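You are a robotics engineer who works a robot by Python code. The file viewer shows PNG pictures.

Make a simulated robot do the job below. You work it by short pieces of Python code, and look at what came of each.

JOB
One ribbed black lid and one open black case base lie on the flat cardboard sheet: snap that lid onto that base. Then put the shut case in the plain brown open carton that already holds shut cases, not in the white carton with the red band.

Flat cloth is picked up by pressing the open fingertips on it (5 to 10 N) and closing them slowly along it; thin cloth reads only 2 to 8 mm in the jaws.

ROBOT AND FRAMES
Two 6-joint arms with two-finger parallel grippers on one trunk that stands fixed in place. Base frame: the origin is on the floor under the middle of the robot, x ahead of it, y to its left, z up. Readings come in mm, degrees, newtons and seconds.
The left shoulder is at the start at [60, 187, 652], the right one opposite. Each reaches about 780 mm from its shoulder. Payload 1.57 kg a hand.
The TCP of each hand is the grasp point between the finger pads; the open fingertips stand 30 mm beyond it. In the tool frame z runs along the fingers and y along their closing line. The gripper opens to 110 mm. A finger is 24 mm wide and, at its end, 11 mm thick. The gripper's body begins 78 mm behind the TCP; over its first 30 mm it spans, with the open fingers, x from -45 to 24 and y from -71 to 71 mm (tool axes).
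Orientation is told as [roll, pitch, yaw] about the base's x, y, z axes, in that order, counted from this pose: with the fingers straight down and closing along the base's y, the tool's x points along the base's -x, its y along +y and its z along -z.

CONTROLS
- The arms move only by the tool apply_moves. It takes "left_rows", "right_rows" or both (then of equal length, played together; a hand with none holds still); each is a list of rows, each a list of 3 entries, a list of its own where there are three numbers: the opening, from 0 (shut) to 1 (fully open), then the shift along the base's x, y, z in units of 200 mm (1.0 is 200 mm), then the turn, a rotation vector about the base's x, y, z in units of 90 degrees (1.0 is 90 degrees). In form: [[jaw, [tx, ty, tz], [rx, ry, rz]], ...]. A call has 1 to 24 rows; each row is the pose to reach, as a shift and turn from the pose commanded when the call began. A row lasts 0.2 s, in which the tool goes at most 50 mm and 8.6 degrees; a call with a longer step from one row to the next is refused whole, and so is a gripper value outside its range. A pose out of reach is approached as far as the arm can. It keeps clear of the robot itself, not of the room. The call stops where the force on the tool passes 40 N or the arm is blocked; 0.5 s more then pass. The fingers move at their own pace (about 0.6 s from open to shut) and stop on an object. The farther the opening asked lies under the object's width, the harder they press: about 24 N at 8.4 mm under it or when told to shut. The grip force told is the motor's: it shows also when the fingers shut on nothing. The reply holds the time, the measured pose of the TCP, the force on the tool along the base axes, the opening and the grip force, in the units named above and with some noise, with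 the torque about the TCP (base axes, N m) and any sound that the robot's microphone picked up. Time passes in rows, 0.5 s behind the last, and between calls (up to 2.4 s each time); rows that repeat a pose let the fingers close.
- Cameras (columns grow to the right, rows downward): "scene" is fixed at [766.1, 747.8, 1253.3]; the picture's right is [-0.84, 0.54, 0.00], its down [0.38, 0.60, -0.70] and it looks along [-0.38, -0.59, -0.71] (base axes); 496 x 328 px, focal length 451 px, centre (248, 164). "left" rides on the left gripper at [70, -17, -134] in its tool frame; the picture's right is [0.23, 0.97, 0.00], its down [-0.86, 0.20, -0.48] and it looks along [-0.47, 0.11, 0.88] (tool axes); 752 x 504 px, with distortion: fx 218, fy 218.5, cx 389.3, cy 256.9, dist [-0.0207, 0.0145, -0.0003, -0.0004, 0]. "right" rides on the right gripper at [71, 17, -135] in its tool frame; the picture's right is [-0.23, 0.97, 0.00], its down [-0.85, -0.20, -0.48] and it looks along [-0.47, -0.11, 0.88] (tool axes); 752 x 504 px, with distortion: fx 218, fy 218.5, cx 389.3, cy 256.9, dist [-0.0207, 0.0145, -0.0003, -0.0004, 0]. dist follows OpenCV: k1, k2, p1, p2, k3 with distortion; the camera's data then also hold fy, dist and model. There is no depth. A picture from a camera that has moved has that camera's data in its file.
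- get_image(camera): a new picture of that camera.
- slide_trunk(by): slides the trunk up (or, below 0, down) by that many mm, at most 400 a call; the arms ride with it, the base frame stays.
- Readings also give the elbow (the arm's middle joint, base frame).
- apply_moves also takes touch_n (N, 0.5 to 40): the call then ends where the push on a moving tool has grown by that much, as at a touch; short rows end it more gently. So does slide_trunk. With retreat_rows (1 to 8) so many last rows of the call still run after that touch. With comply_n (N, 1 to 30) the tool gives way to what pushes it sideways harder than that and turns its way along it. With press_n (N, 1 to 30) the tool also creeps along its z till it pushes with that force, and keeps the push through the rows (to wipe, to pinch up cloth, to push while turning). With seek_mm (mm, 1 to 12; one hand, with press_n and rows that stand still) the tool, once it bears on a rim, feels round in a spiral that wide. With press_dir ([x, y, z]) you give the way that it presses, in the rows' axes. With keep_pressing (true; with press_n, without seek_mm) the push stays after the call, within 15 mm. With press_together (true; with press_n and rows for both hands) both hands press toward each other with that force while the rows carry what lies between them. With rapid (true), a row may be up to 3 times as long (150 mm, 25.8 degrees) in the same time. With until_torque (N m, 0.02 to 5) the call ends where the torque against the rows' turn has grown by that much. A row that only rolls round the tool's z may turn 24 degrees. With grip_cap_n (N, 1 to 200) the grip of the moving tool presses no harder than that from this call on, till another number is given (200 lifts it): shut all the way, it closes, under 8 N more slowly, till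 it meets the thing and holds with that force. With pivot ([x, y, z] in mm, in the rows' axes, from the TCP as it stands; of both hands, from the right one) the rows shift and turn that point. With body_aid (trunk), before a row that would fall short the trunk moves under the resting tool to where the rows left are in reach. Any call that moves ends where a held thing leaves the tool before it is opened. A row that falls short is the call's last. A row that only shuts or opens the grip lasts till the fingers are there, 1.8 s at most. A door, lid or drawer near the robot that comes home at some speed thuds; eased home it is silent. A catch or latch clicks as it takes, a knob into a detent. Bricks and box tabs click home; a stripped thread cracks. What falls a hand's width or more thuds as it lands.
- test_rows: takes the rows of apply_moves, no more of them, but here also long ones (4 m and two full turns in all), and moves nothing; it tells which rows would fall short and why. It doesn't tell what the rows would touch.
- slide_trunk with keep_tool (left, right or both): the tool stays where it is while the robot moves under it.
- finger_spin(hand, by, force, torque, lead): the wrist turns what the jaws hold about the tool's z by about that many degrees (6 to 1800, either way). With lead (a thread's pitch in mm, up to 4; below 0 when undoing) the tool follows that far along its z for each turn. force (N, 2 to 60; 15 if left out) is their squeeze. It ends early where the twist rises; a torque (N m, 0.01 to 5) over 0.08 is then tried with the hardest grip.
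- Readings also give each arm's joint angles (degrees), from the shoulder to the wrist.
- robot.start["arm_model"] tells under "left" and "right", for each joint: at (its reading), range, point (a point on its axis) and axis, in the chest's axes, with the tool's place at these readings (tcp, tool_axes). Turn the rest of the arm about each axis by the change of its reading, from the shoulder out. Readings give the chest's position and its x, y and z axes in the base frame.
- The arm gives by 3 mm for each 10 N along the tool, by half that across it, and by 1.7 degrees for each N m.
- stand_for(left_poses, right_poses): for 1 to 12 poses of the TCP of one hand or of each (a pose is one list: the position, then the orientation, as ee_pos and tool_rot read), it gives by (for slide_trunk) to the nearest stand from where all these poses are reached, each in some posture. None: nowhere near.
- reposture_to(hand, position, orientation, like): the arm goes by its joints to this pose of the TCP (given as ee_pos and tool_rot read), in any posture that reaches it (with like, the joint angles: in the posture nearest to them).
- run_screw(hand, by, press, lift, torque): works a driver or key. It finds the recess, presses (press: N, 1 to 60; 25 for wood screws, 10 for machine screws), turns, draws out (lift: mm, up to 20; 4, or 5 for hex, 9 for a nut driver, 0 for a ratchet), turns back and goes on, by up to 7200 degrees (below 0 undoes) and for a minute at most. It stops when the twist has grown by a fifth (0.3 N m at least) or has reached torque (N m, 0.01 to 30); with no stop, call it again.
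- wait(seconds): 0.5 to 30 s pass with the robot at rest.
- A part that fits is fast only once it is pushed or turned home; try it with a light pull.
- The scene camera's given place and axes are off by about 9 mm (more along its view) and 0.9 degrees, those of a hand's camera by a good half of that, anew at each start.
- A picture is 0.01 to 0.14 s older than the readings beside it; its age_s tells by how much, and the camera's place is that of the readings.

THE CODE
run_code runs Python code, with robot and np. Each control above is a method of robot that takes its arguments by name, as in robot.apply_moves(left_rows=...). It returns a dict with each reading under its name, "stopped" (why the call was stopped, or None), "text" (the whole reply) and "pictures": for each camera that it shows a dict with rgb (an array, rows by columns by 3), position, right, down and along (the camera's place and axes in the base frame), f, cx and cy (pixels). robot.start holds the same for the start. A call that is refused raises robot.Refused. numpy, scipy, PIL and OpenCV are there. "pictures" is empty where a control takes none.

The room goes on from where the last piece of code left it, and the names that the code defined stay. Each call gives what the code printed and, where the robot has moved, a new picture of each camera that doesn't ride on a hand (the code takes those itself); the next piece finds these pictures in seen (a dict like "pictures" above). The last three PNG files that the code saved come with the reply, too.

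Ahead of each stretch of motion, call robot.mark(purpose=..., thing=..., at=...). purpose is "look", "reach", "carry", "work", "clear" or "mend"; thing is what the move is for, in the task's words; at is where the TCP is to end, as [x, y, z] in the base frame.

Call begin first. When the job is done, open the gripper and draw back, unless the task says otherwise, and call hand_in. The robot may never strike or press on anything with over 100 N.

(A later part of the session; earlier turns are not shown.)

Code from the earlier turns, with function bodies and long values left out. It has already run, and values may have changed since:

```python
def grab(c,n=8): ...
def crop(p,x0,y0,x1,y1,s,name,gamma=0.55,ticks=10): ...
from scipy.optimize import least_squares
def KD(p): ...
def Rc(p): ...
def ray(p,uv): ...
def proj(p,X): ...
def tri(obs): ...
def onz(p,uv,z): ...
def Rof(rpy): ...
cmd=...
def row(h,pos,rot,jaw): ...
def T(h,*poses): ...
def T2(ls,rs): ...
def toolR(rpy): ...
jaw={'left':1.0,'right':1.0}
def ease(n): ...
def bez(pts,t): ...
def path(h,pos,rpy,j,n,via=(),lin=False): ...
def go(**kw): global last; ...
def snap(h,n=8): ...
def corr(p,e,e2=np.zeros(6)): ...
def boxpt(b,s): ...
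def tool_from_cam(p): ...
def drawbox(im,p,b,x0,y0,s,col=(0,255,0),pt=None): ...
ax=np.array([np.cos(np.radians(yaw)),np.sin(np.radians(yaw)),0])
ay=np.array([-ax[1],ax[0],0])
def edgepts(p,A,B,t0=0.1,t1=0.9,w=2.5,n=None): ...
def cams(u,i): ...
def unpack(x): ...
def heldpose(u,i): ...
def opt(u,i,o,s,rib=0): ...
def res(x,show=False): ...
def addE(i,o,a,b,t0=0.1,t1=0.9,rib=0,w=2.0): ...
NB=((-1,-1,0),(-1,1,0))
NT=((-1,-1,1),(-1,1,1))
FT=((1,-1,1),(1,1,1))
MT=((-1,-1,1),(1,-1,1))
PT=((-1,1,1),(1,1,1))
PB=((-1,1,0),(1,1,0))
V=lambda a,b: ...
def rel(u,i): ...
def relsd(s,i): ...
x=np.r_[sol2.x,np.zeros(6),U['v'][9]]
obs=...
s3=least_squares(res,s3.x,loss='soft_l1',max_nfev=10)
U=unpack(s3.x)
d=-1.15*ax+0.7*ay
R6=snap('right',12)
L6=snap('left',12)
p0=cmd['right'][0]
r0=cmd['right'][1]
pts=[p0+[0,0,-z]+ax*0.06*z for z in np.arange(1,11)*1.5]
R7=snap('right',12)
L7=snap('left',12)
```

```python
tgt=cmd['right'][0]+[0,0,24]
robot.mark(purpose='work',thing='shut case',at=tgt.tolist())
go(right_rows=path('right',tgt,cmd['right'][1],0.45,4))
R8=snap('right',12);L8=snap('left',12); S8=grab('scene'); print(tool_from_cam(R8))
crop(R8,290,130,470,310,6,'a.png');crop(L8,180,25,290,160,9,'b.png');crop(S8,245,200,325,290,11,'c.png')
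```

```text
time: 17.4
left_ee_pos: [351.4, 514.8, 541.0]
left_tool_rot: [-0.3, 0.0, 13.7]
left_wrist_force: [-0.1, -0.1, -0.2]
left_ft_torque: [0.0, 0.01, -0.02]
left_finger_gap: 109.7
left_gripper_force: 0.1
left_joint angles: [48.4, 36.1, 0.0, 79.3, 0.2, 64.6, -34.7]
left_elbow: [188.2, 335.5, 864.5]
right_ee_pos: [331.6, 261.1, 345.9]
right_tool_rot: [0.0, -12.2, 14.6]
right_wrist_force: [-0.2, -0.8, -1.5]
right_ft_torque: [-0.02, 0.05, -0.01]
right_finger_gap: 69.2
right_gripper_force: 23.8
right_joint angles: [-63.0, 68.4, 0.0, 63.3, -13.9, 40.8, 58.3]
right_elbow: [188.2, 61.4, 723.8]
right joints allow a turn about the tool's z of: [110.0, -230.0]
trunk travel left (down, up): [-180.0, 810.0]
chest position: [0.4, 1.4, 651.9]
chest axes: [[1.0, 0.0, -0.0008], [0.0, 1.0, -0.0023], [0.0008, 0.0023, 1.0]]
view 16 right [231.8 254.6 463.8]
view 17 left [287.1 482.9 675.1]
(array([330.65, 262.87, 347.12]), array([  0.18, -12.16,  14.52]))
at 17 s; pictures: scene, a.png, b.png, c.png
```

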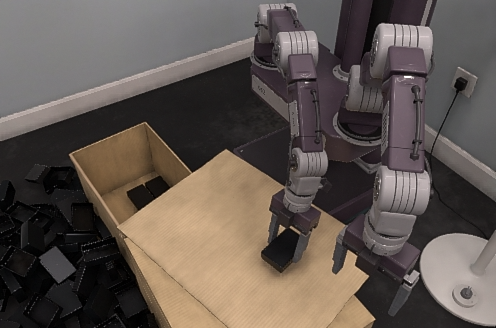

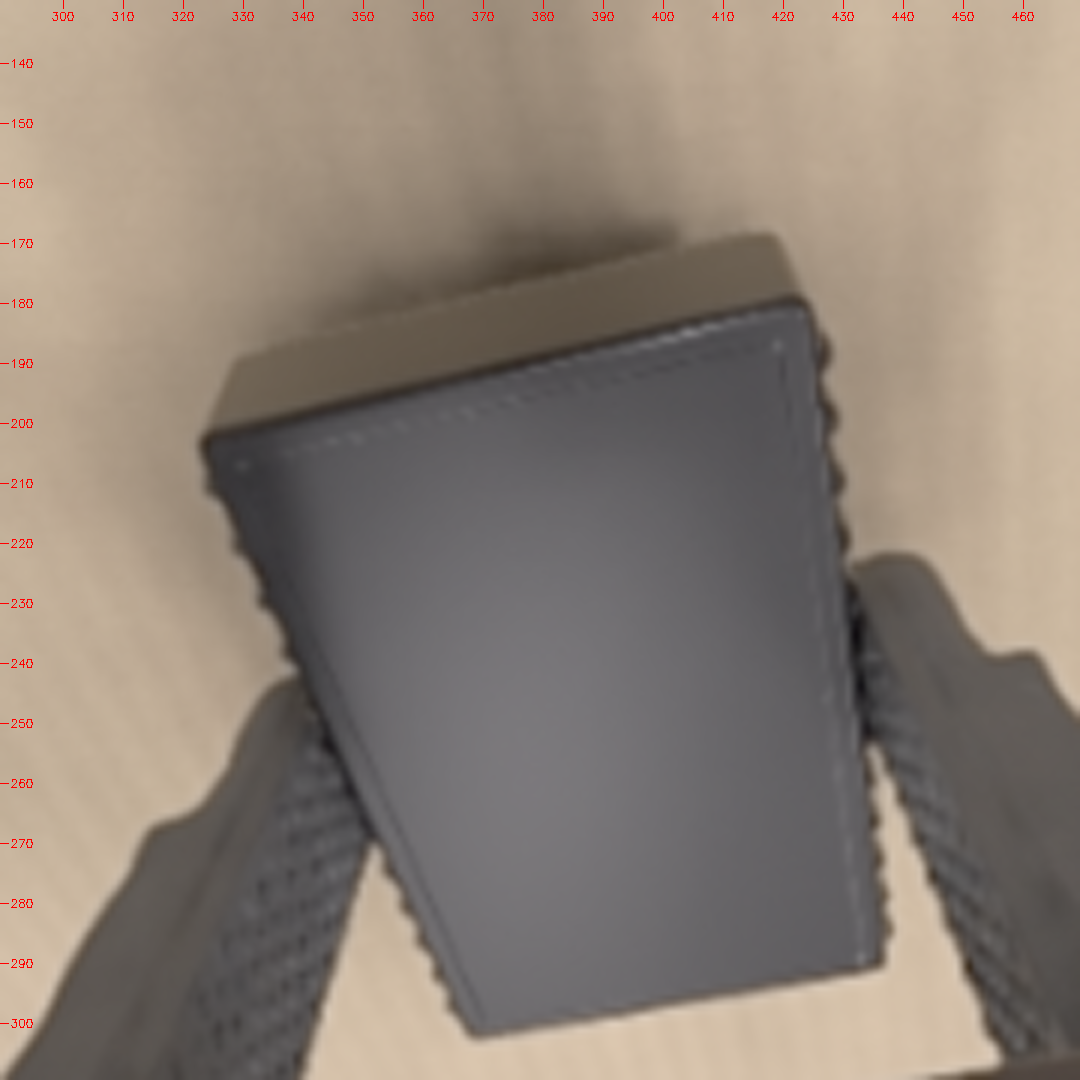

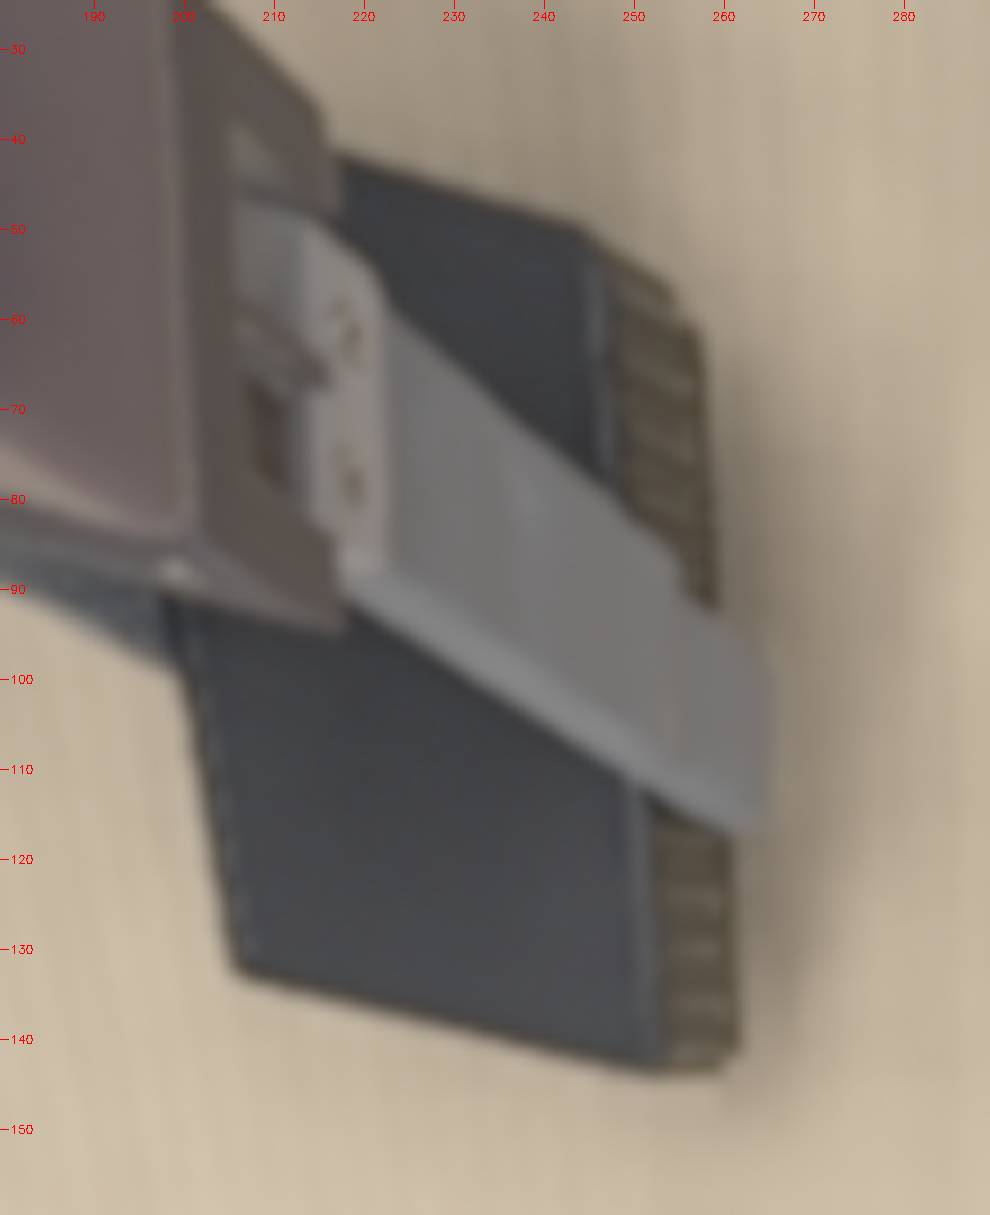

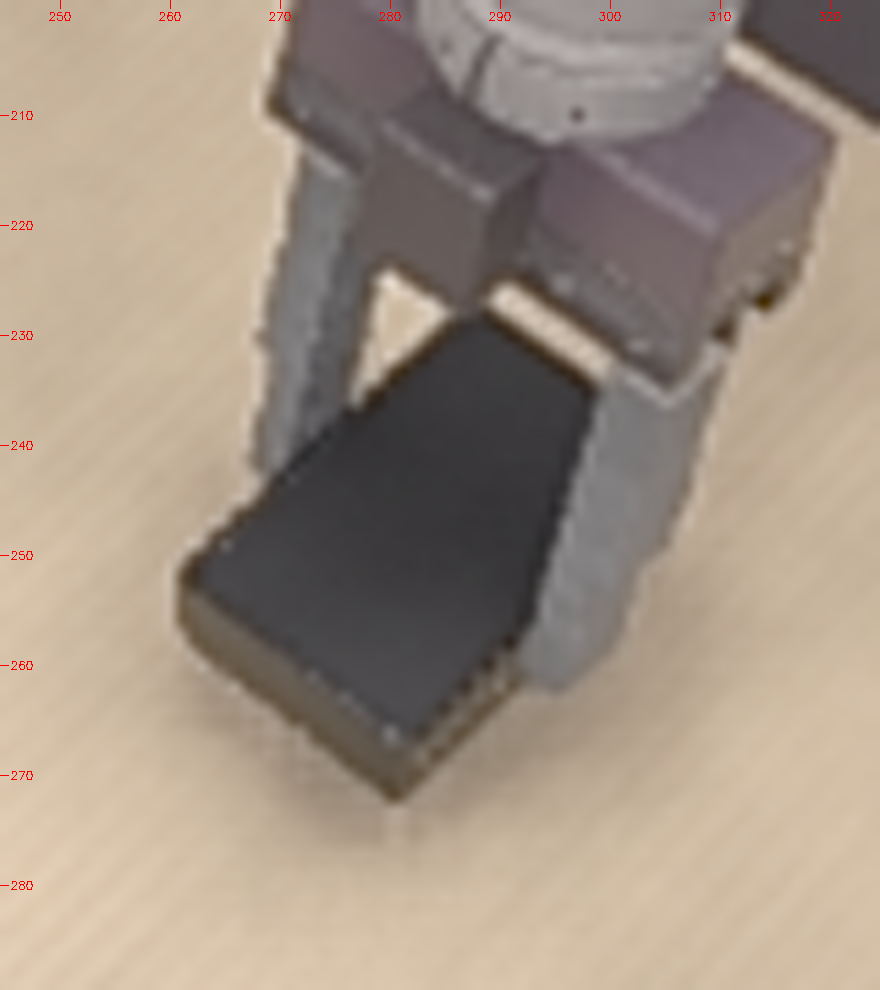

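```python
c0,c1,c2,c4=[cams(U,i) for i in (0,1,2,4)]
print('rim +x-y',tri([(c2,(141,337)),(c4,(68.5,153.5))]))
print('floor +x-y',tri([(c2,(210,260)),(c1,(122,185))]))
print('cases',tri([(c0,(315,221)),(c4,(126.3,191.2)),(c1,(116,141))]),tri([(c0,(293,173.5)),(c4,(160,175.3)),(c1,(81.5,66.5))]))
for z in (235,250):
    print('rim',z,[onz(c0,u,z).round()[:2].tolist() for u in [(213,195.5),(396,133),(451,267),(319,299),(275,288)]],'v2',[onz(c2,u,z).round()[:2].tolist() for u in [(141,337),(272,304),(0,195),(102,166)]],'S',[onz(c4,u,z).round()[:2].tolist() for u in [(69,153.5),(118,224),(145,121.5)]],'L',[onz(c1,u,z).round()[:2].tolist() for u in [(0,212),(185,238),(0,30),(82,53)]])
print('floor',[onz(c0,u,5).round() for u in [(430,226),(326,254),(277,180),(311,247)]])
for z in (20,35):print('cases',[onz(c0,u,z).round() for u in [(315,221),(305,200),(293,173.5),(348,210.5),(384,200),(417,191)]])
print('sheet edge',[onz(c0,u,286).round() for u in [(349,23.5),(396,133),(429,210),(463,282)]])
```

```text
rim +x-y (array([ 675.3, -463. ,  239.8]), [[1.2, -0.4], [0.1, -0.5]])
floor +x-y (array([ 674.4, -470.3,  -11.2]), [[0.2, -0.0], [-0.3, -0.1]])
cases (array([ 542. , -401.3,   28.5]), [[0.1, 0.0], [-0.1, -0.1], [0.0, -0.2]]) (array([ 404.4, -408.1,   29.4]), [[0.1, 0.0], [-0.1, -0.3], [0.7, 0.1]])
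rim 235 [[400.0, -481.0], [378.0, -126.0], [654.0, -63.0], [673.0, -378.0], [620.0, -466.0]] v2 [[681.0, -477.0], [655.0, -151.0], [389.0, -326.0], [382.0, -193.0]] S [[674.0, -465.0], [647.0, -103.0], [397.0, -483.0]] L [[674.0, -413.0], [655.0, -112.0], [387.0, -259.0], [380.0, -181.0]]
rim 250 [[399.0, -468.0], [378.0, -127.0], [644.0, -65.0], [663.0, -369.0], [612.0, -454.0]] v2 [[664.0, -444.0], [640.0, -136.0], [388.0, -301.0], [381.0, -175.0]] S [[676.0, -448.0], [649.0, -91.0], [402.0, -465.0]] L [[663.0, -389.0], [645.0, -98.0], [386.0, -241.0], [380.0, -165.0]]
floor [array([643., -70.,   5.]), array([ 663., -420.,    5.]), array([ 411., -471.,    5.]), array([ 628., -458.,    5.])]
cases [array([ 544., -405.,   20.]), array([ 479., -409.,   20.]), array([ 405., -413.,   20.]), array([ 536., -299.,   20.]), array([ 530., -189.,   20.]), array([526., -93.,  20.])]
cases [array([ 540., -399.,   35.]), array([ 477., -403.,   35.]), array([ 404., -406.,   35.]), array([ 532., -295.,   35.]), array([ 526., -188.,   35.]), array([522., -94.,  35.])]
sheet edge [array([ 256., -158.,  286.]), array([ 379., -128.,  286.]), array([501., -98., 286.]), array([661., -52., 286.])]
at 17 s; pictures: none, as the robot has not moved
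```

```python
tgt=np.array([586,-235,365])
robot.mark(purpose='carry',thing='shut case',at=tgt.tolist())
p0=cmd['right'][0]
rows=path('right',tgt,[0,-12.1,3.3],0.45,22,via=[[385,235,425],[570,-20,420]])
print(robot.test_rows(right_rows=rows)['text'])
go(right_rows=rows)
R9=snap('right');S9=grab('scene'); print(tool_from_cam(R9))
crop(R9,0,0,752,400,2,'a.png',gamma=0.6,ticks=50);crop(S9,200,40,420,260,6,'b.png',gamma=0.6)
```

```text
every row is in reach
time: 22.1
left_ee_pos: [351.5, 514.6, 540.8]
left_tool_rot: [-0.3, 0.0, 13.7]
left_wrist_force: [0.6, 0.5, -0.1]
left_ft_torque: [-0.05, 0.0, 0.01]
left_finger_gap: 109.7
left_gripper_force: 0.1
left_joint angles: [48.6, 36.3, 0.0, 79.2, 0.3, 64.6, -34.9]
left_elbow: [188.2, 335.5, 864.5]
right_ee_pos: [586.5, -234.0, 364.8]
right_tool_rot: [0.0, -11.9, 3.6]
right_wrist_force: [0.4, 0.7, 0.5]
right_ft_torque: [0.0, -0.01, 0.02]
right_finger_gap: 69.2
right_gripper_force: 23.5
right_joint angles: [6.1, 63.4, 0.0, 69.5, 3.4, 35.2, -12.2]
right_elbow: [330.6, -214.3, 753.6]
right joints allow a turn about the tool's z of: [180.0, -160.0]
trunk travel left (down, up): [-180.0, 810.0]
chest position: [1.4, 1.3, 652.5]
chest axes: [[1.0, 0.0, -0.0017], [0.0, 1.0, -0.0007], [0.0017, 0.0007, 1.0]]
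view 18 right [ 486.9 -224.   482.4]
(array([ 585.3 , -235.3 ,  365.59]), array([ -0.07, -12.04,   3.54]))
at 22 s; pictures: scene, a.png, b.png
```

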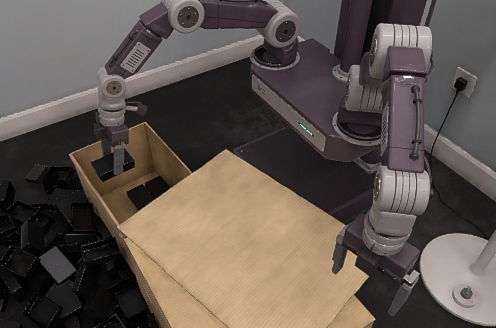

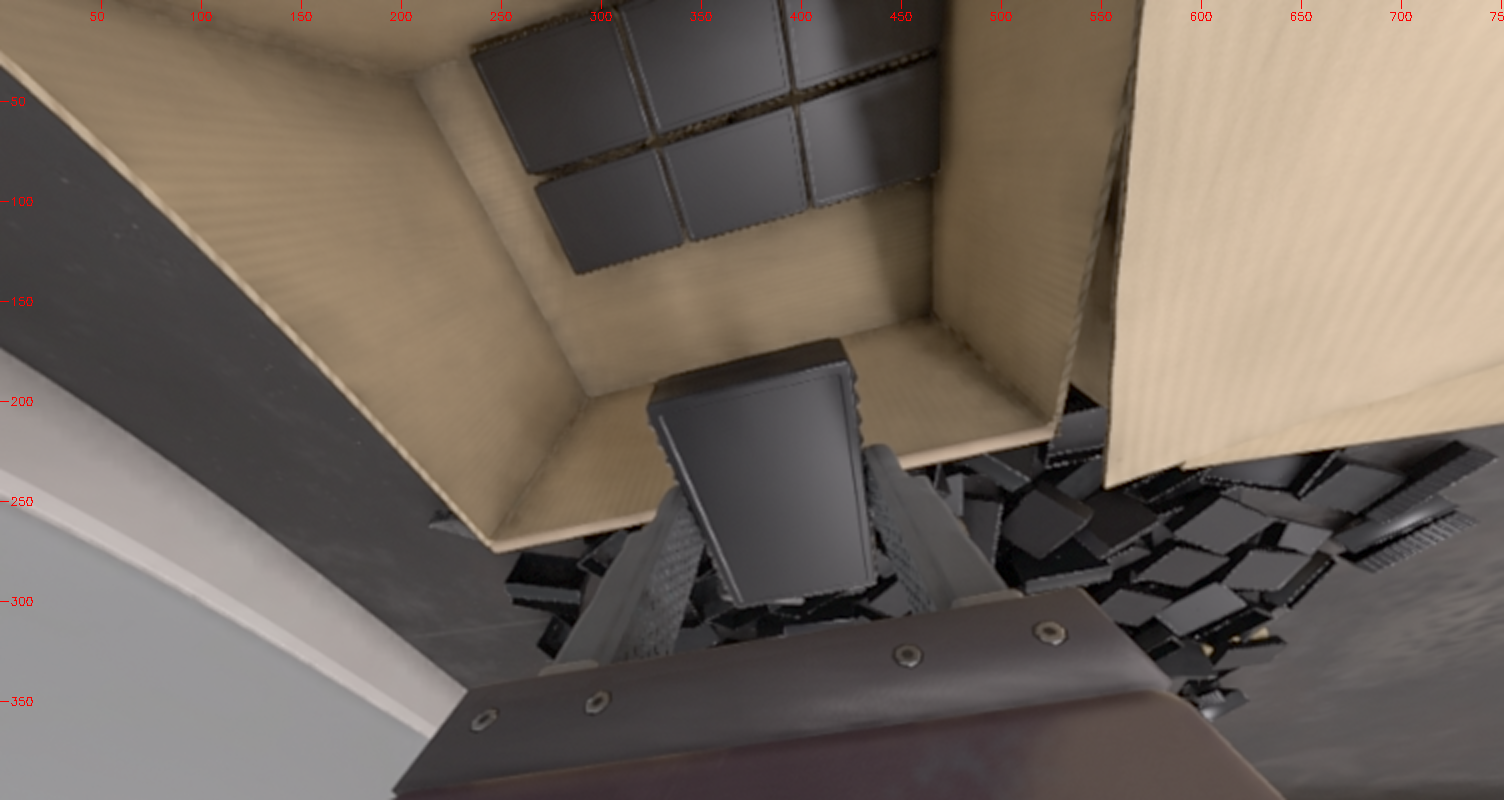

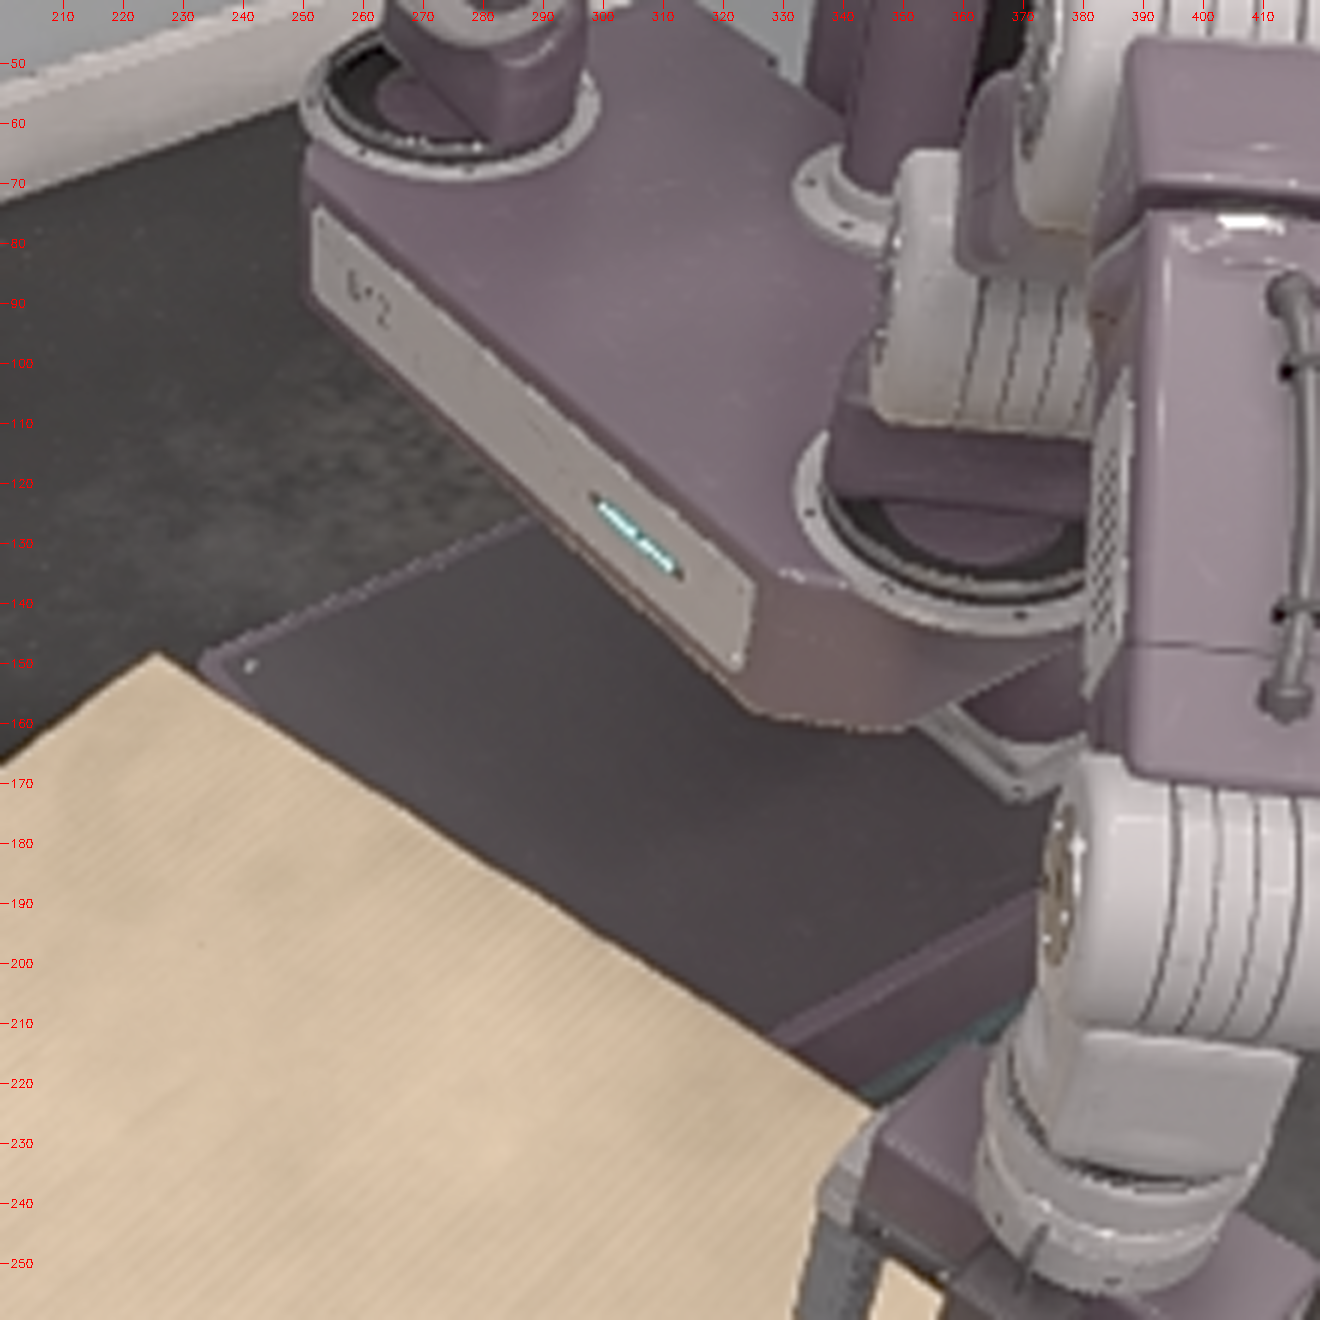

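```python
c9=corr(R9,U['right'])
print('rim corners',tri([(c9,(247,275.5)),(c2,(141,337)),(c4,(68.5,153.5))]),tri([(c9,(527,218)),(c0,(451,268))]))
print('case corner',tri([(c9,(288,137)),(c0,(315,221)),(c1,(116,141))]))
print('rim inner',[onz(c9,u,240).round() for u in [(248,270),(326,255.5),(452,228),(524,211.5)]])
print('floor',[onz(c9,u,4).round() for u in [(294,197),(325,191),(425,166.5),(465,157)]])
print('cases',[onz(c9,u,32).round() for u in [(288,137),(341,122),(345,120.5),(402,104.5),(407,103.5),(468,87)]])
a=onz(c4,(326,133),545); print('chest top corner',a)
for z in (470,480,490): print(z,proj(c4,[a[0],a[1],z]))
print('sheet near edge',onz(c4,(226,148.5),286),onz(c4,(345,224),286),onz(c4,(387,252),286))
tp,rp=tool_from_cam(R9); M=Rof(rp).as_matrix(); t=tp+M@U['hl'][:3]; ML=M@Rof(U['hl'][3:]).as_matrix()
print('lid corners',[(t+ML@np.array([a*53,b*34,0])).round(1) for a in (-1,1) for b in (-1,1)])
```

```text
rim corners (array([ 675.6, -459.6,  242.3]), [[-0.8, -1.3], [1.8, 0.5], [0.1, -0.4]]) (array([649.8, -65. , 246.2]), [[0.0, -0.3], [0.0, 0.2]])
case corner (array([ 543.5, -403.3,   26.5]), [[-0.2, -1.0], [-0.1, 0.4], [0.3, 0.3]])
rim inner [array([ 670., -454.,  240.]), array([ 666., -334.,  240.]), array([ 652., -157.,  240.]), array([644., -67., 240.])]
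floor [array([ 665., -454.,    4.]), array([ 664., -380.,    4.]), array([ 649., -154.,    4.]), array([644., -69.,   4.])]
cases [array([ 544., -401.,   32.]), array([ 538., -300.,   32.]), array([ 537., -293.,   32.]), array([ 530., -191.,   32.]), array([ 530., -182.,   32.]), array([524., -80.,  32.])]
chest top corner [158.71 166.6  545.  ]
470 [[322.26 155.34]]
480 [[322.73 152.48]]
490 [[323.22 149.59]]
sheet near edge [ 254.14 -159.16  286.  ] [137.47 271.48 286.  ] [107.06 397.78 286.  ]
lid corners [array([ 540.6, -272. ,  328.4]), array([ 536.6, -204.1,  328.1]), array([ 646.4, -265.7,  328.6]), array([ 642.4, -197.9,  328.3])]
at 22 s; pictures: none, as the robot has not moved
```

```python
robot.mark(purpose='carry',thing='shut case',at=[589,-235,92])
r=robot.slide_trunk(by=-150); last=r; print(r['text'])
for h in cmd: cmd[h][0]=cmd[h][0]+[0,0,r['chest position'][2]-652.5]
print(robot.test_rows(right_rows=[row('right',[589.5,-235,z],cmd['right'][1],0.45) for z in (92,44)])['text'])
if not r['stopped'] and abs(r['right_ee_pos'][0]-586)<3:
    go(right_rows=path('right',[589.5,-235,92],cmd['right'][1],0.45,8))
R10=snap('right'); print(tool_from_cam(R10))
crop(R10,200,40,580,340,4,'a.png',gamma=0.5,ticks=20)
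```

```text
time: 24.5
left_ee_pos: [350.8, 514.4, 391.5]
left_tool_rot: [-0.3, 0.0, 13.7]
left_wrist_force: [-0.2, 0.2, 0.0]
left_ft_torque: [0.03, 0.0, 0.01]
left_finger_gap: 109.7
left_gripper_force: 0.0
left_joint angles: [48.6, 36.2, 0.0, 79.1, 0.3, 64.7, -34.9]
left_elbow: [192.5, 330.8, 714.3]
right_ee_pos: [585.7, -235.0, 215.6]
right_tool_rot: [0.2, -12.2, 3.0]
right_wrist_force: [0.1, 0.2, 0.0]
right_ft_torque: [-0.01, 0.02, 0.0]
right_finger_gap: 69.2
right_gripper_force: 23.7
right_joint angles: [6.2, 63.3, 0.0, 69.6, 3.9, 35.1, -12.2]
right_elbow: [327.4, -217.4, 601.8]
trunk travel left (down, up): [-30.0, 960.0]
chest position: [0.1, 1.0, 502.1]
chest axes: [[1.0, 0.0, -0.0017], [0.0, 1.0, -0.0007], [0.0017, 0.0007, 1.0]]
every row is in reach
time: 26.5
left_ee_pos: [350.8, 514.4, 391.0]
left_tool_rot: [-0.3, 0.0, 13.7]
left_wrist_force: [-0.1, -0.1, -0.3]
left_ft_torque: [0.01, 0.01, 0.02]
left_finger_gap: 109.7
left_gripper_force: 0.1
left_joint angles: [48.6, 36.3, 0.0, 79.2, 0.3, 64.6, -34.9]
left_elbow: [192.5, 330.8, 714.3]
right_ee_pos: [586.0, -235.8, 93.9]
right_tool_rot: [0.2, -12.2, 3.0]
right_wrist_force: [0.0, 0.3, -0.4]
right_ft_torque: [0.01, 0.0, 0.0]
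right_finger_gap: 69.2
right_gripper_force: 23.4
right_joint angles: [6.3, 84.2, 0.0, 54.6, 4.6, 29.3, -13.1]
right_elbow: [346.2, -219.4, 499.7]
right joints allow a turn about the tool's z of: [180.0, -160.0]
trunk travel left (down, up): [-30.0, 960.0]
chest position: [0.1, 1.0, 502.1]
chest axes: [[1.0, 0.0, -0.0018], [0.0, 1.0, -0.0007], [0.0018, 0.0007, 1.0]]
view 19 right [ 488.1 -223.8  209.6]
(array([ 586.87, -235.32,   93.13]), array([  0.27, -12.3 ,   2.93]))
at 26 s; pictures: scene, a.png
```

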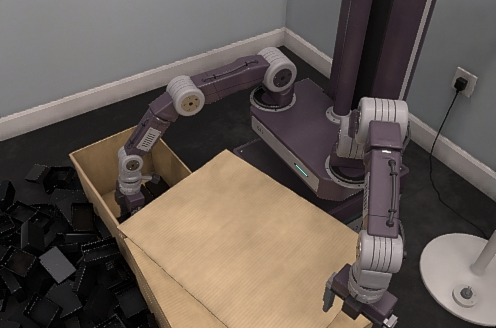

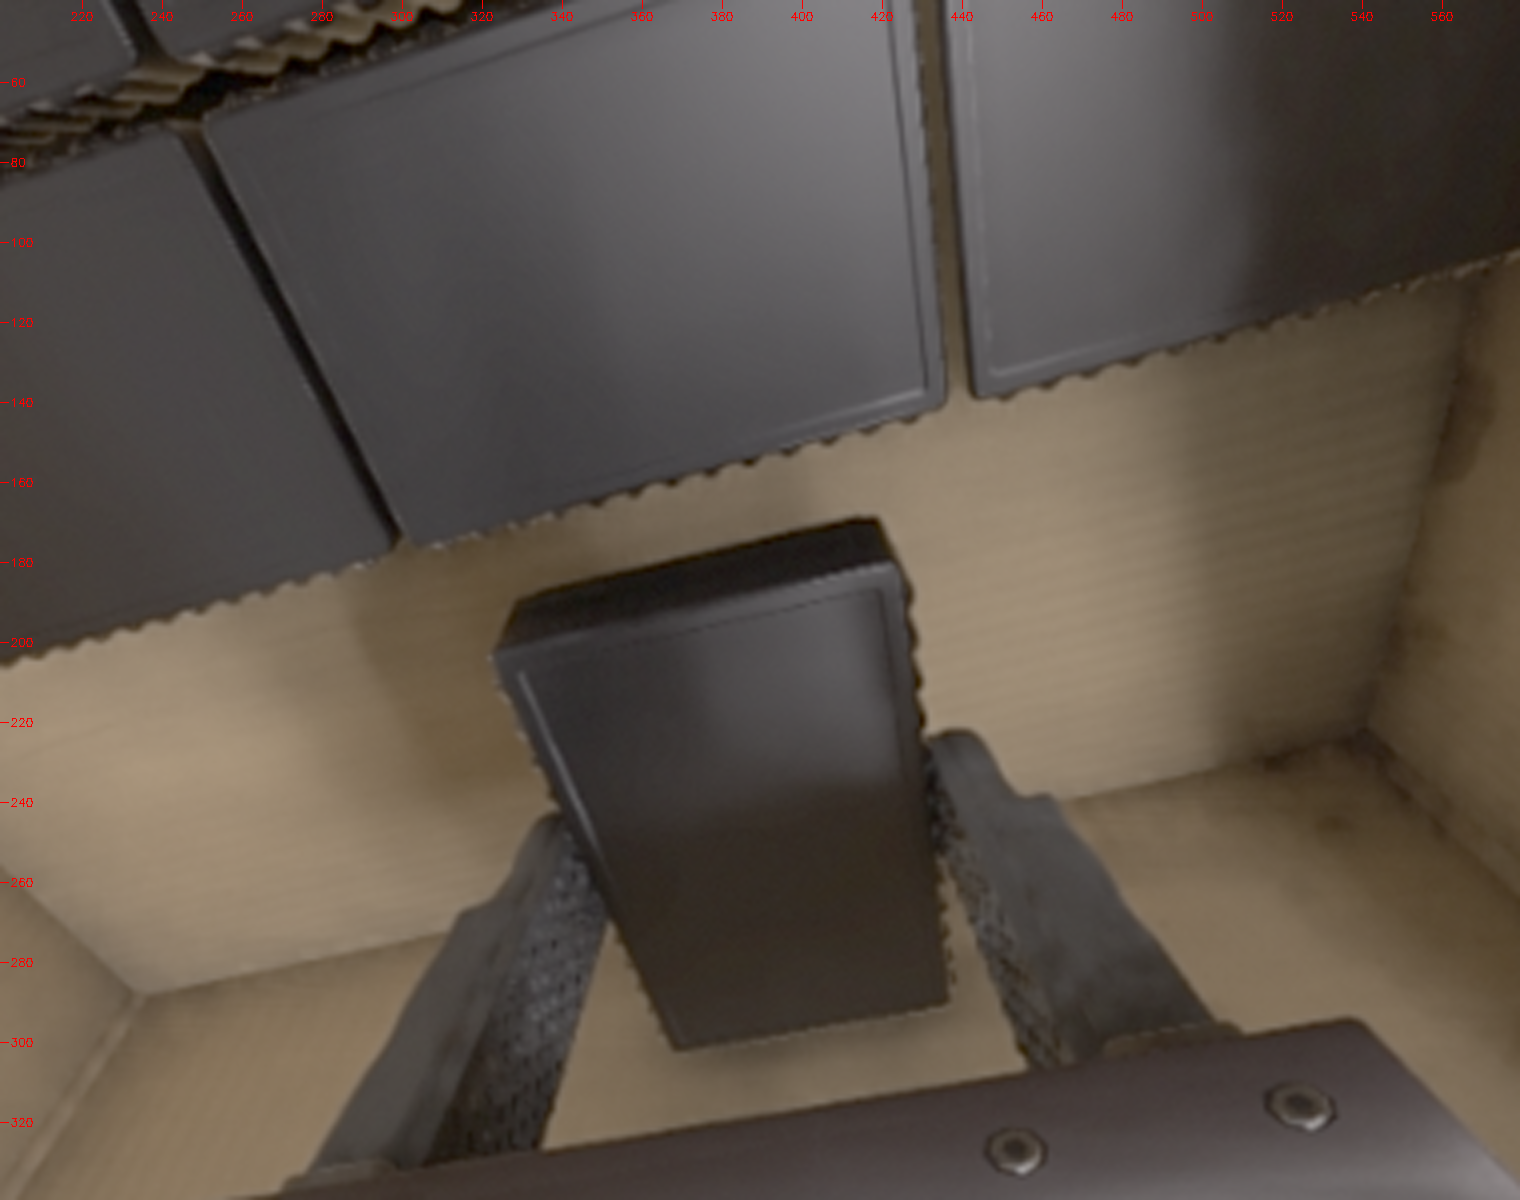

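```python
c10=corr(R10,U['right'])
for z in (28,32,36):
    a,b=onz(c10,(301,177),z),onz(c10,(436,140.3),z); print(z,a,b,np.linalg.norm(a-b))
print(tri([(c10,(436,140.3)),(c9,(402.5,104))]))
for z in (0,4): print('floor',[onz(c10,u,z).round(1) for u in [(235,288),(310,272.5),(466,239.5),(540,223)]])
tp,rp=tool_from_cam(R10); M=Rof(rp).as_matrix(); t=tp+M@U['hl'][:3]; ML=M@Rof(U['hl'][3:]).as_matrix()
print('lid corners',[(t+ML@np.array([a*53,b*34,0])).round(1) for a in (-1,1) for b in (-1,1)])
```

```text
28 [ 538.31 -296.39   28.  ] [ 530.9  -187.11   28.  ] 109.53180870051894
32 [ 537.13 -294.76   32.  ] [ 529.88 -187.93   32.  ] 107.07782658470289
36 [ 535.95 -293.12   36.  ] [ 528.86 -188.74   36.  ] 104.62384446888696
(array([ 528.1, -190.1,   40.5]), [[-0.7, 0.8], [0.3, -0.3]])
floor [array([ 671.2, -458. ,    0. ]), array([ 664.9, -348.6,    0. ]), array([ 652.2, -149.2,    0. ]), array([645.7, -64.9,   0. ])]
floor [array([ 667.6, -453.5,    4. ]), array([ 661.4, -346.2,    4. ]), array([ 649. , -150.6,    4. ]), array([642.6, -68. ,   4. ])]
lid corners [array([ 542. , -271.4,   55.6]), array([ 538.6, -203.5,   55.7]), array([ 647.9, -266.1,   56.2]), array([ 644.5, -198.2,   56.3])]
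at 26 s; pictures: none, as the robot has not moved
```

```python
p0=cmd['right'][0]; r0=cmd['right'][1]
zs=[4,9,14,19,24,29,33,36.5,39.5,42,44,46,48,50]
pts=[p0+[2.2*min(1,z/25),0,-z] for z in zs]
robot.mark(purpose='carry',thing='shut case',at=[588,-235,50])
go(right_rows=[row('right',p,r0,0.45) for p in pts],touch_n=4)
R11=snap('right'); print(tool_from_cam(R11))
crop(R11,200,40,580,340,4,'a.png',gamma=0.5,ticks=20)
```

```text
time: 29.7
left_ee_pos: [350.6, 513.9, 391.5]
left_tool_rot: [-0.3, 0.0, 13.7]
left_wrist_force: [0.1, 0.3, 0.1]
left_ft_torque: [-0.01, 0.03, -0.01]
left_finger_gap: 109.7
left_gripper_force: 0.0
left_joint angles: [48.5, 36.3, 0.0, 79.2, 0.3, 64.6, -34.9]
left_elbow: [192.5, 330.8, 714.3]
right_ee_pos: [590.9, -236.0, 47.6]
right_tool_rot: [0.0, -12.3, 3.1]
right_wrist_force: [0.6, 0.3, 0.8]
right_ft_torque: [-0.07, -0.04, -0.02]
right_finger_gap: 69.2
right_gripper_force: 24.2
right_joint angles: [6.1, 95.6, 0.0, 39.7, 3.8, 32.5, -12.1]
right_elbow: [338.7, -217.2, 440.1]
right joints allow a turn about the tool's z of: [180.0, -160.0]
trunk travel left (down, up): [-30.0, 960.0]
chest position: [0.0, 1.0, 502.0]
chest axes: [[1.0, -0.0001, -0.0016], [0.0001, 1.0, -0.0008], [0.0016, 0.0008, 1.0]]
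stopped in row 14 (right hand): the force on the tool changed by as much as was asked; the commanded pose now lies on the row's line, as far along as the tool got
view 20 right [ 491.2 -223.1  163.5]
(array([ 590.36, -235.06,   47.4 ]), array([  0.04, -12.47,   2.99]))
at 30 s; pictures: scene, a.png
```

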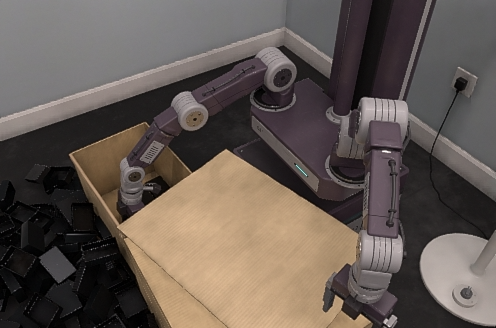

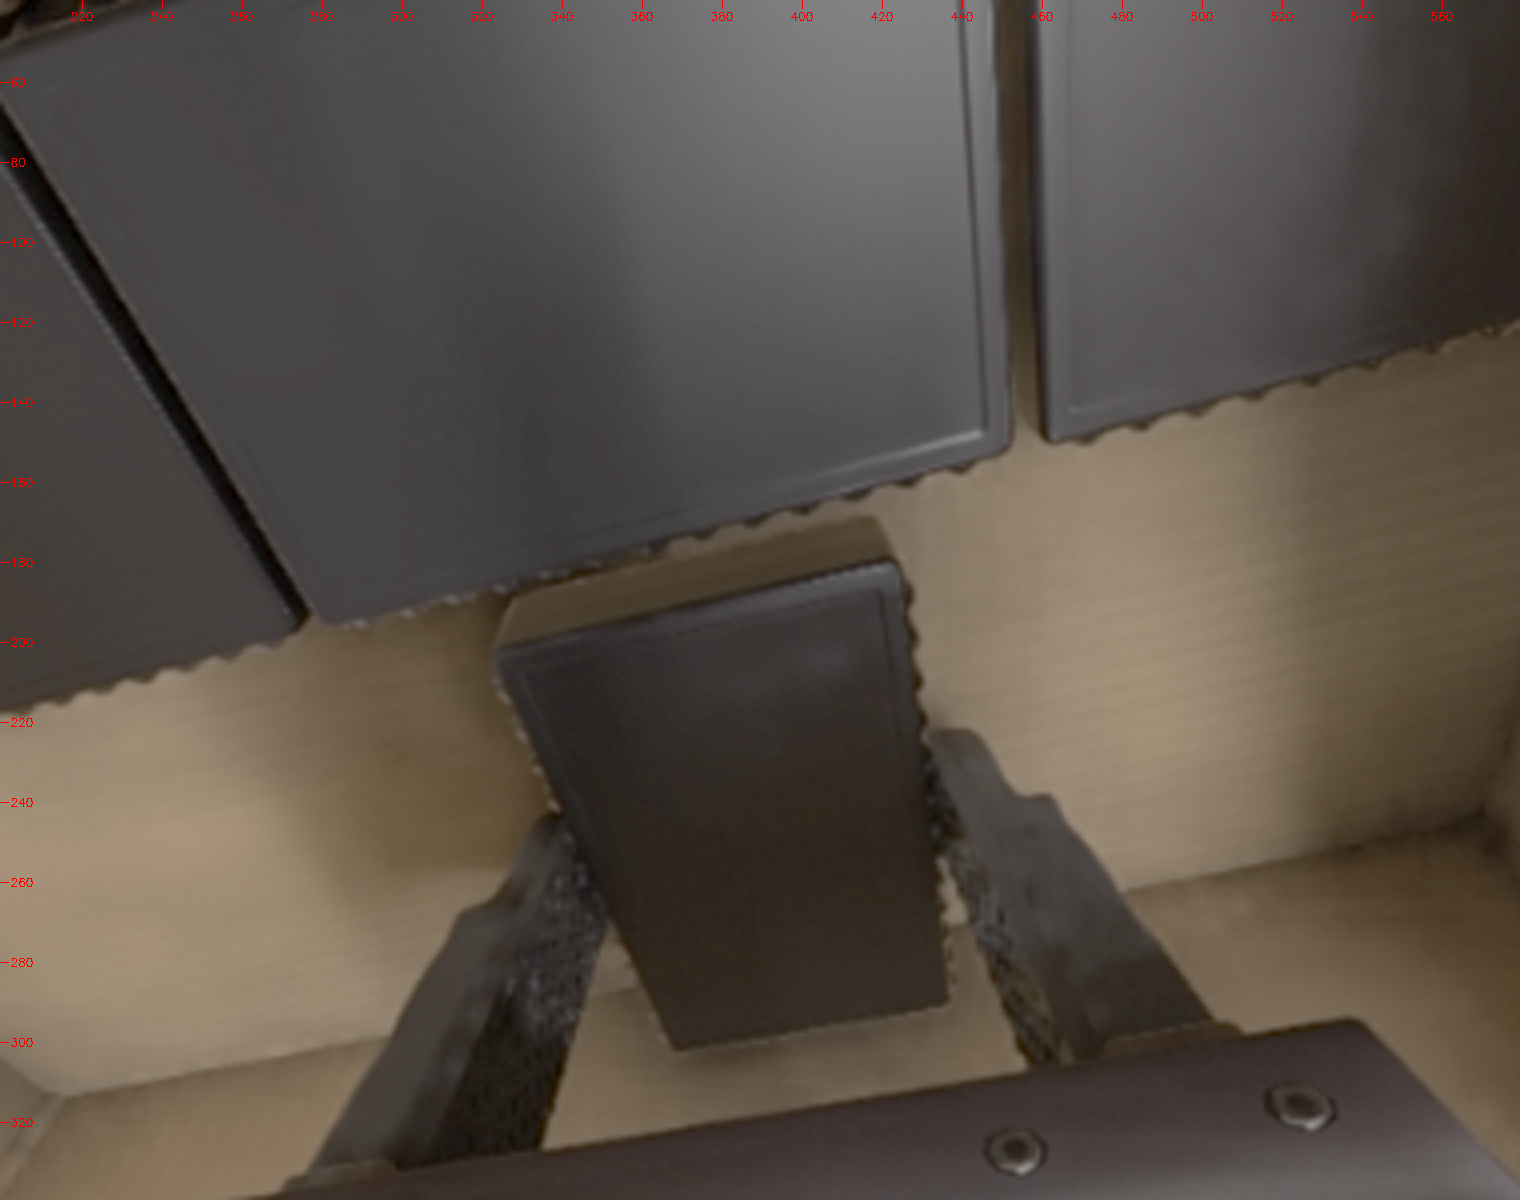

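```python
tgt=[535,-238,350]
robot.mark(purpose='clear',thing='shut case',at=tgt)
p0=cmd['right'][0]; r0=cmd['right'][1]
jaw['right']=0.9
rows=[row('right',p0,r0,0.9)]+path('right',tgt,r0,1.0,14,via=[p0+[-15,0,140]])
go(right_rows=rows)
R12=snap('right'); S12=grab('scene')
crop(R12,130,0,630,340,3,'a.png',gamma=0.5,ticks=50); crop(S12,0,0,496,328,3,'b.png',gamma=0.8,ticks=50)
```

```text
time: 33.7
left_ee_pos: [350.5, 514.0, 391.5]
left_tool_rot: [-0.3, 0.0, 13.7]
left_wrist_force: [-0.8, -0.4, -0.1]
left_ft_torque: [0.0, 0.0, 0.02]
left_finger_gap: 109.7
left_gripper_force: 0.0
left_joint angles: [48.5, 36.3, 0.0, 79.1, 0.3, 64.6, -34.9]
left_elbow: [192.5, 330.8, 714.3]
right_ee_pos: [535.9, -236.7, 349.3]
right_tool_rot: [0.4, -12.1, 3.0]
right_wrist_force: [-0.5, 0.0, 0.4]
right_ft_torque: [0.04, -0.03, 0.02]
right_finger_gap: 108.4
right_gripper_force: 0.0
right_joint angles: [7.2, 38.3, 0.0, 87.0, 3.7, 42.8, -12.7]
right_elbow: [260.8, -216.0, 706.1]
right joints allow a turn about the tool's z of: [180.0, -160.0]
trunk travel left (down, up): [-30.0, 960.0]
chest position: [-0.1, 1.0, 502.1]
chest axes: [[1.0, 0.0, -0.0014], [0.0, 1.0, -0.0008], [0.0014, 0.0008, 1.0]]
view 21 right [ 436.7 -224.8  467.2]
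at 34 s; pictures: scene, a.png, b.png
```

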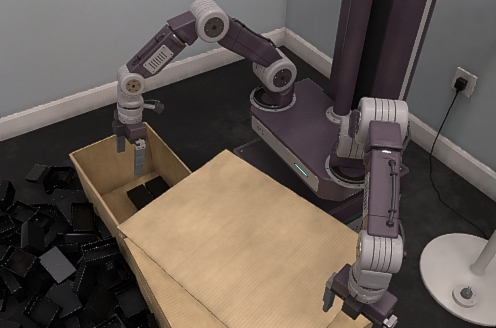

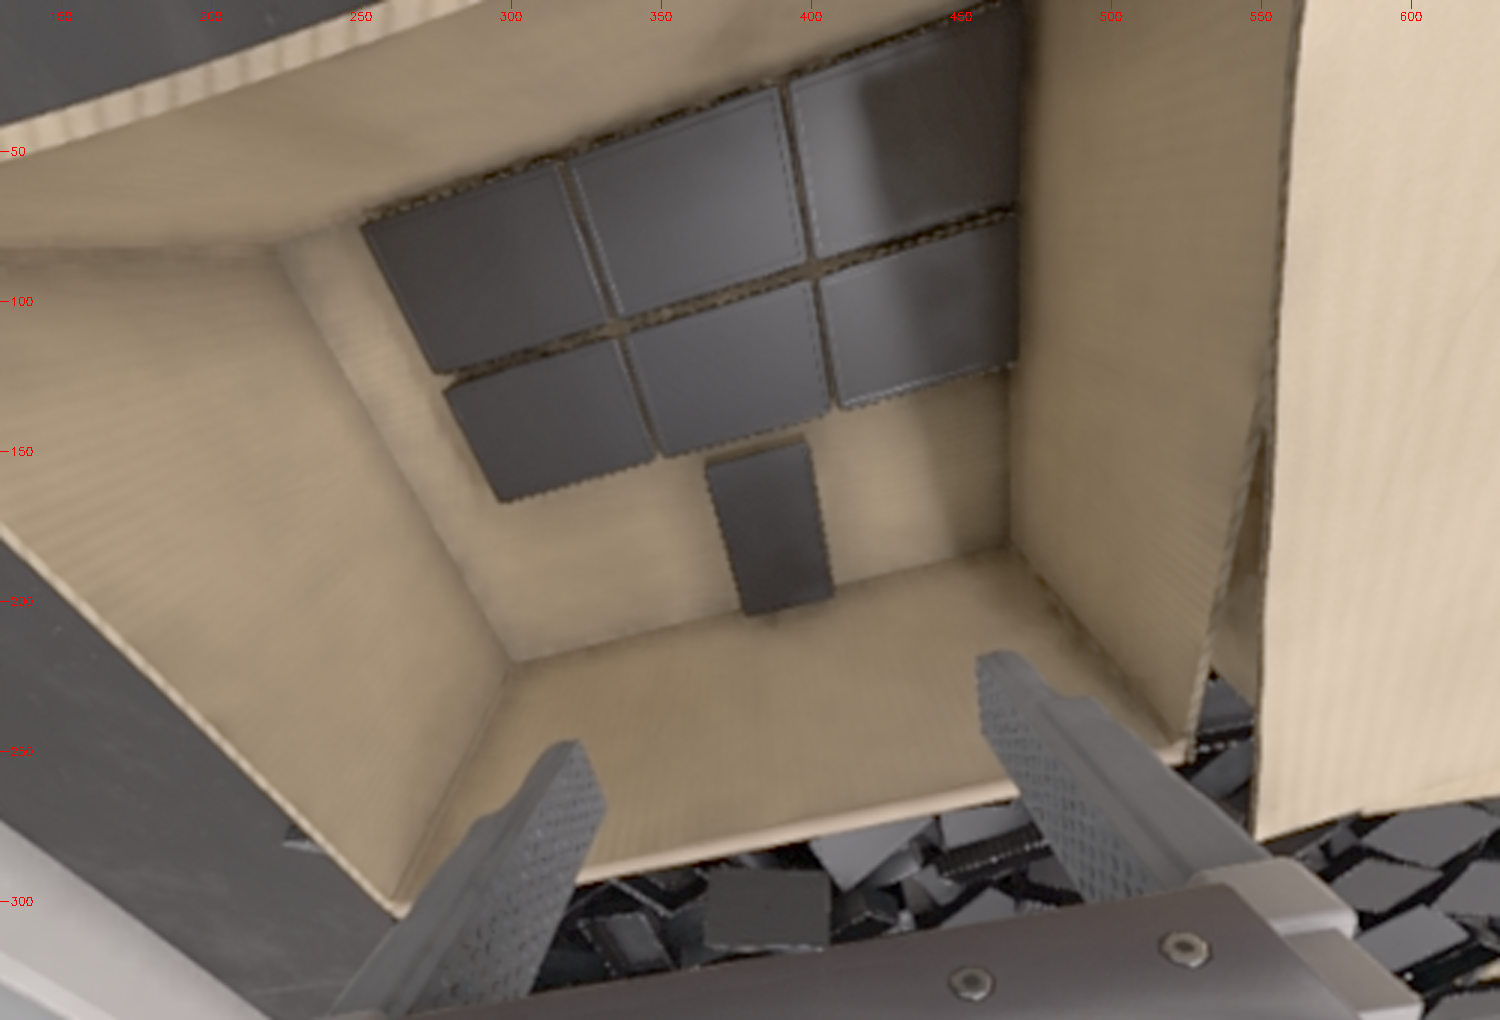

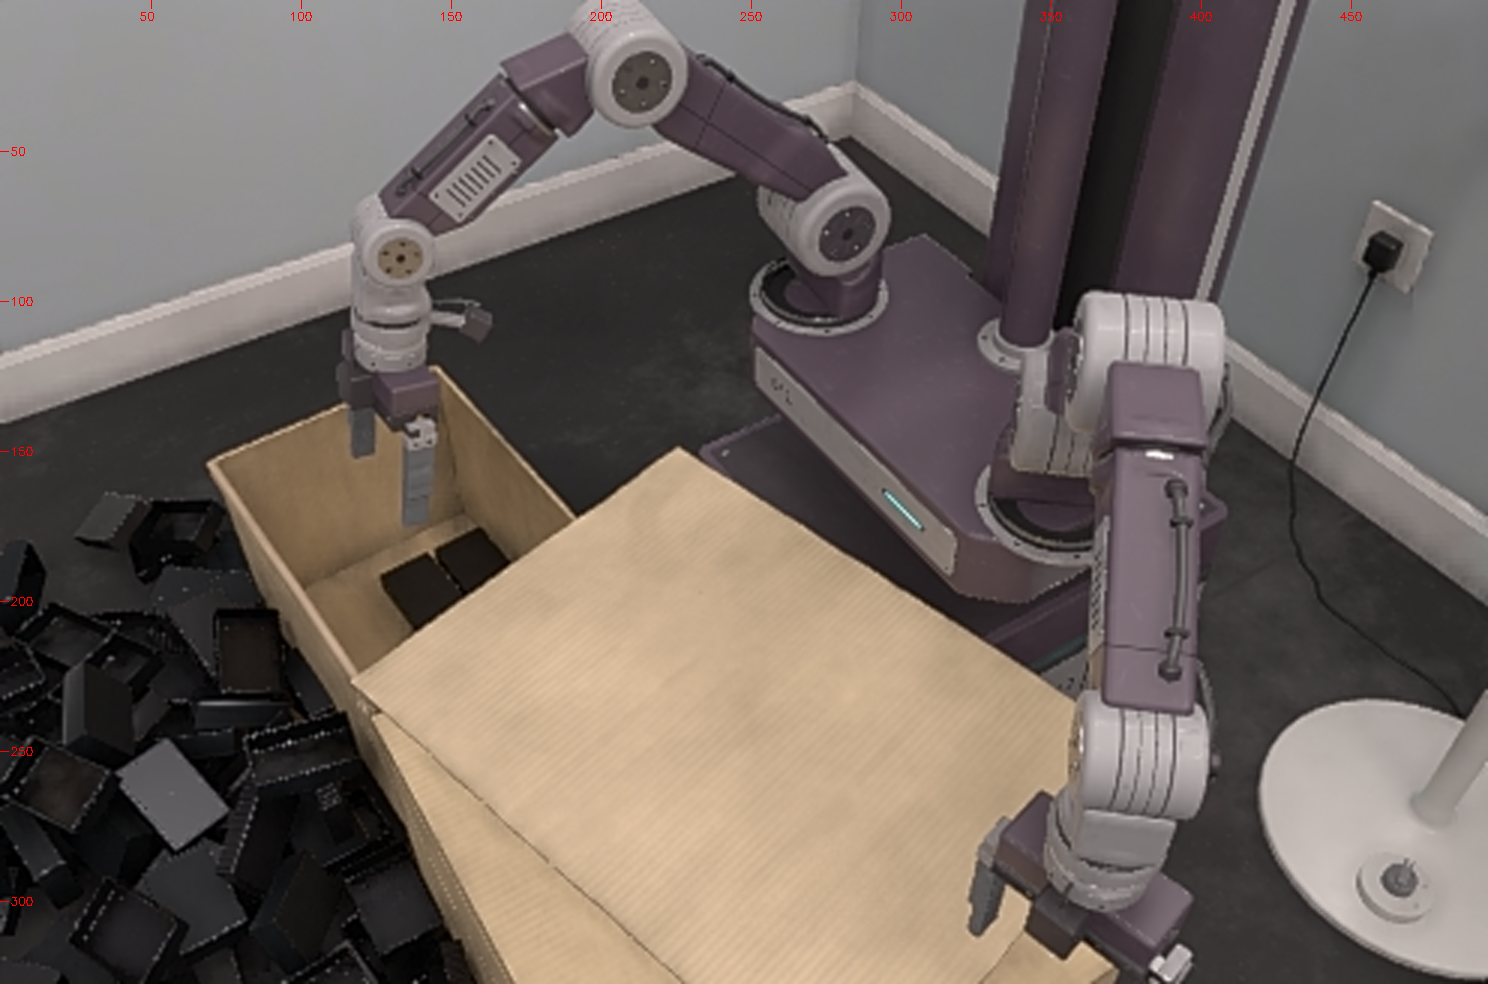

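Request:
hand_in()

```text
Handed in.
```

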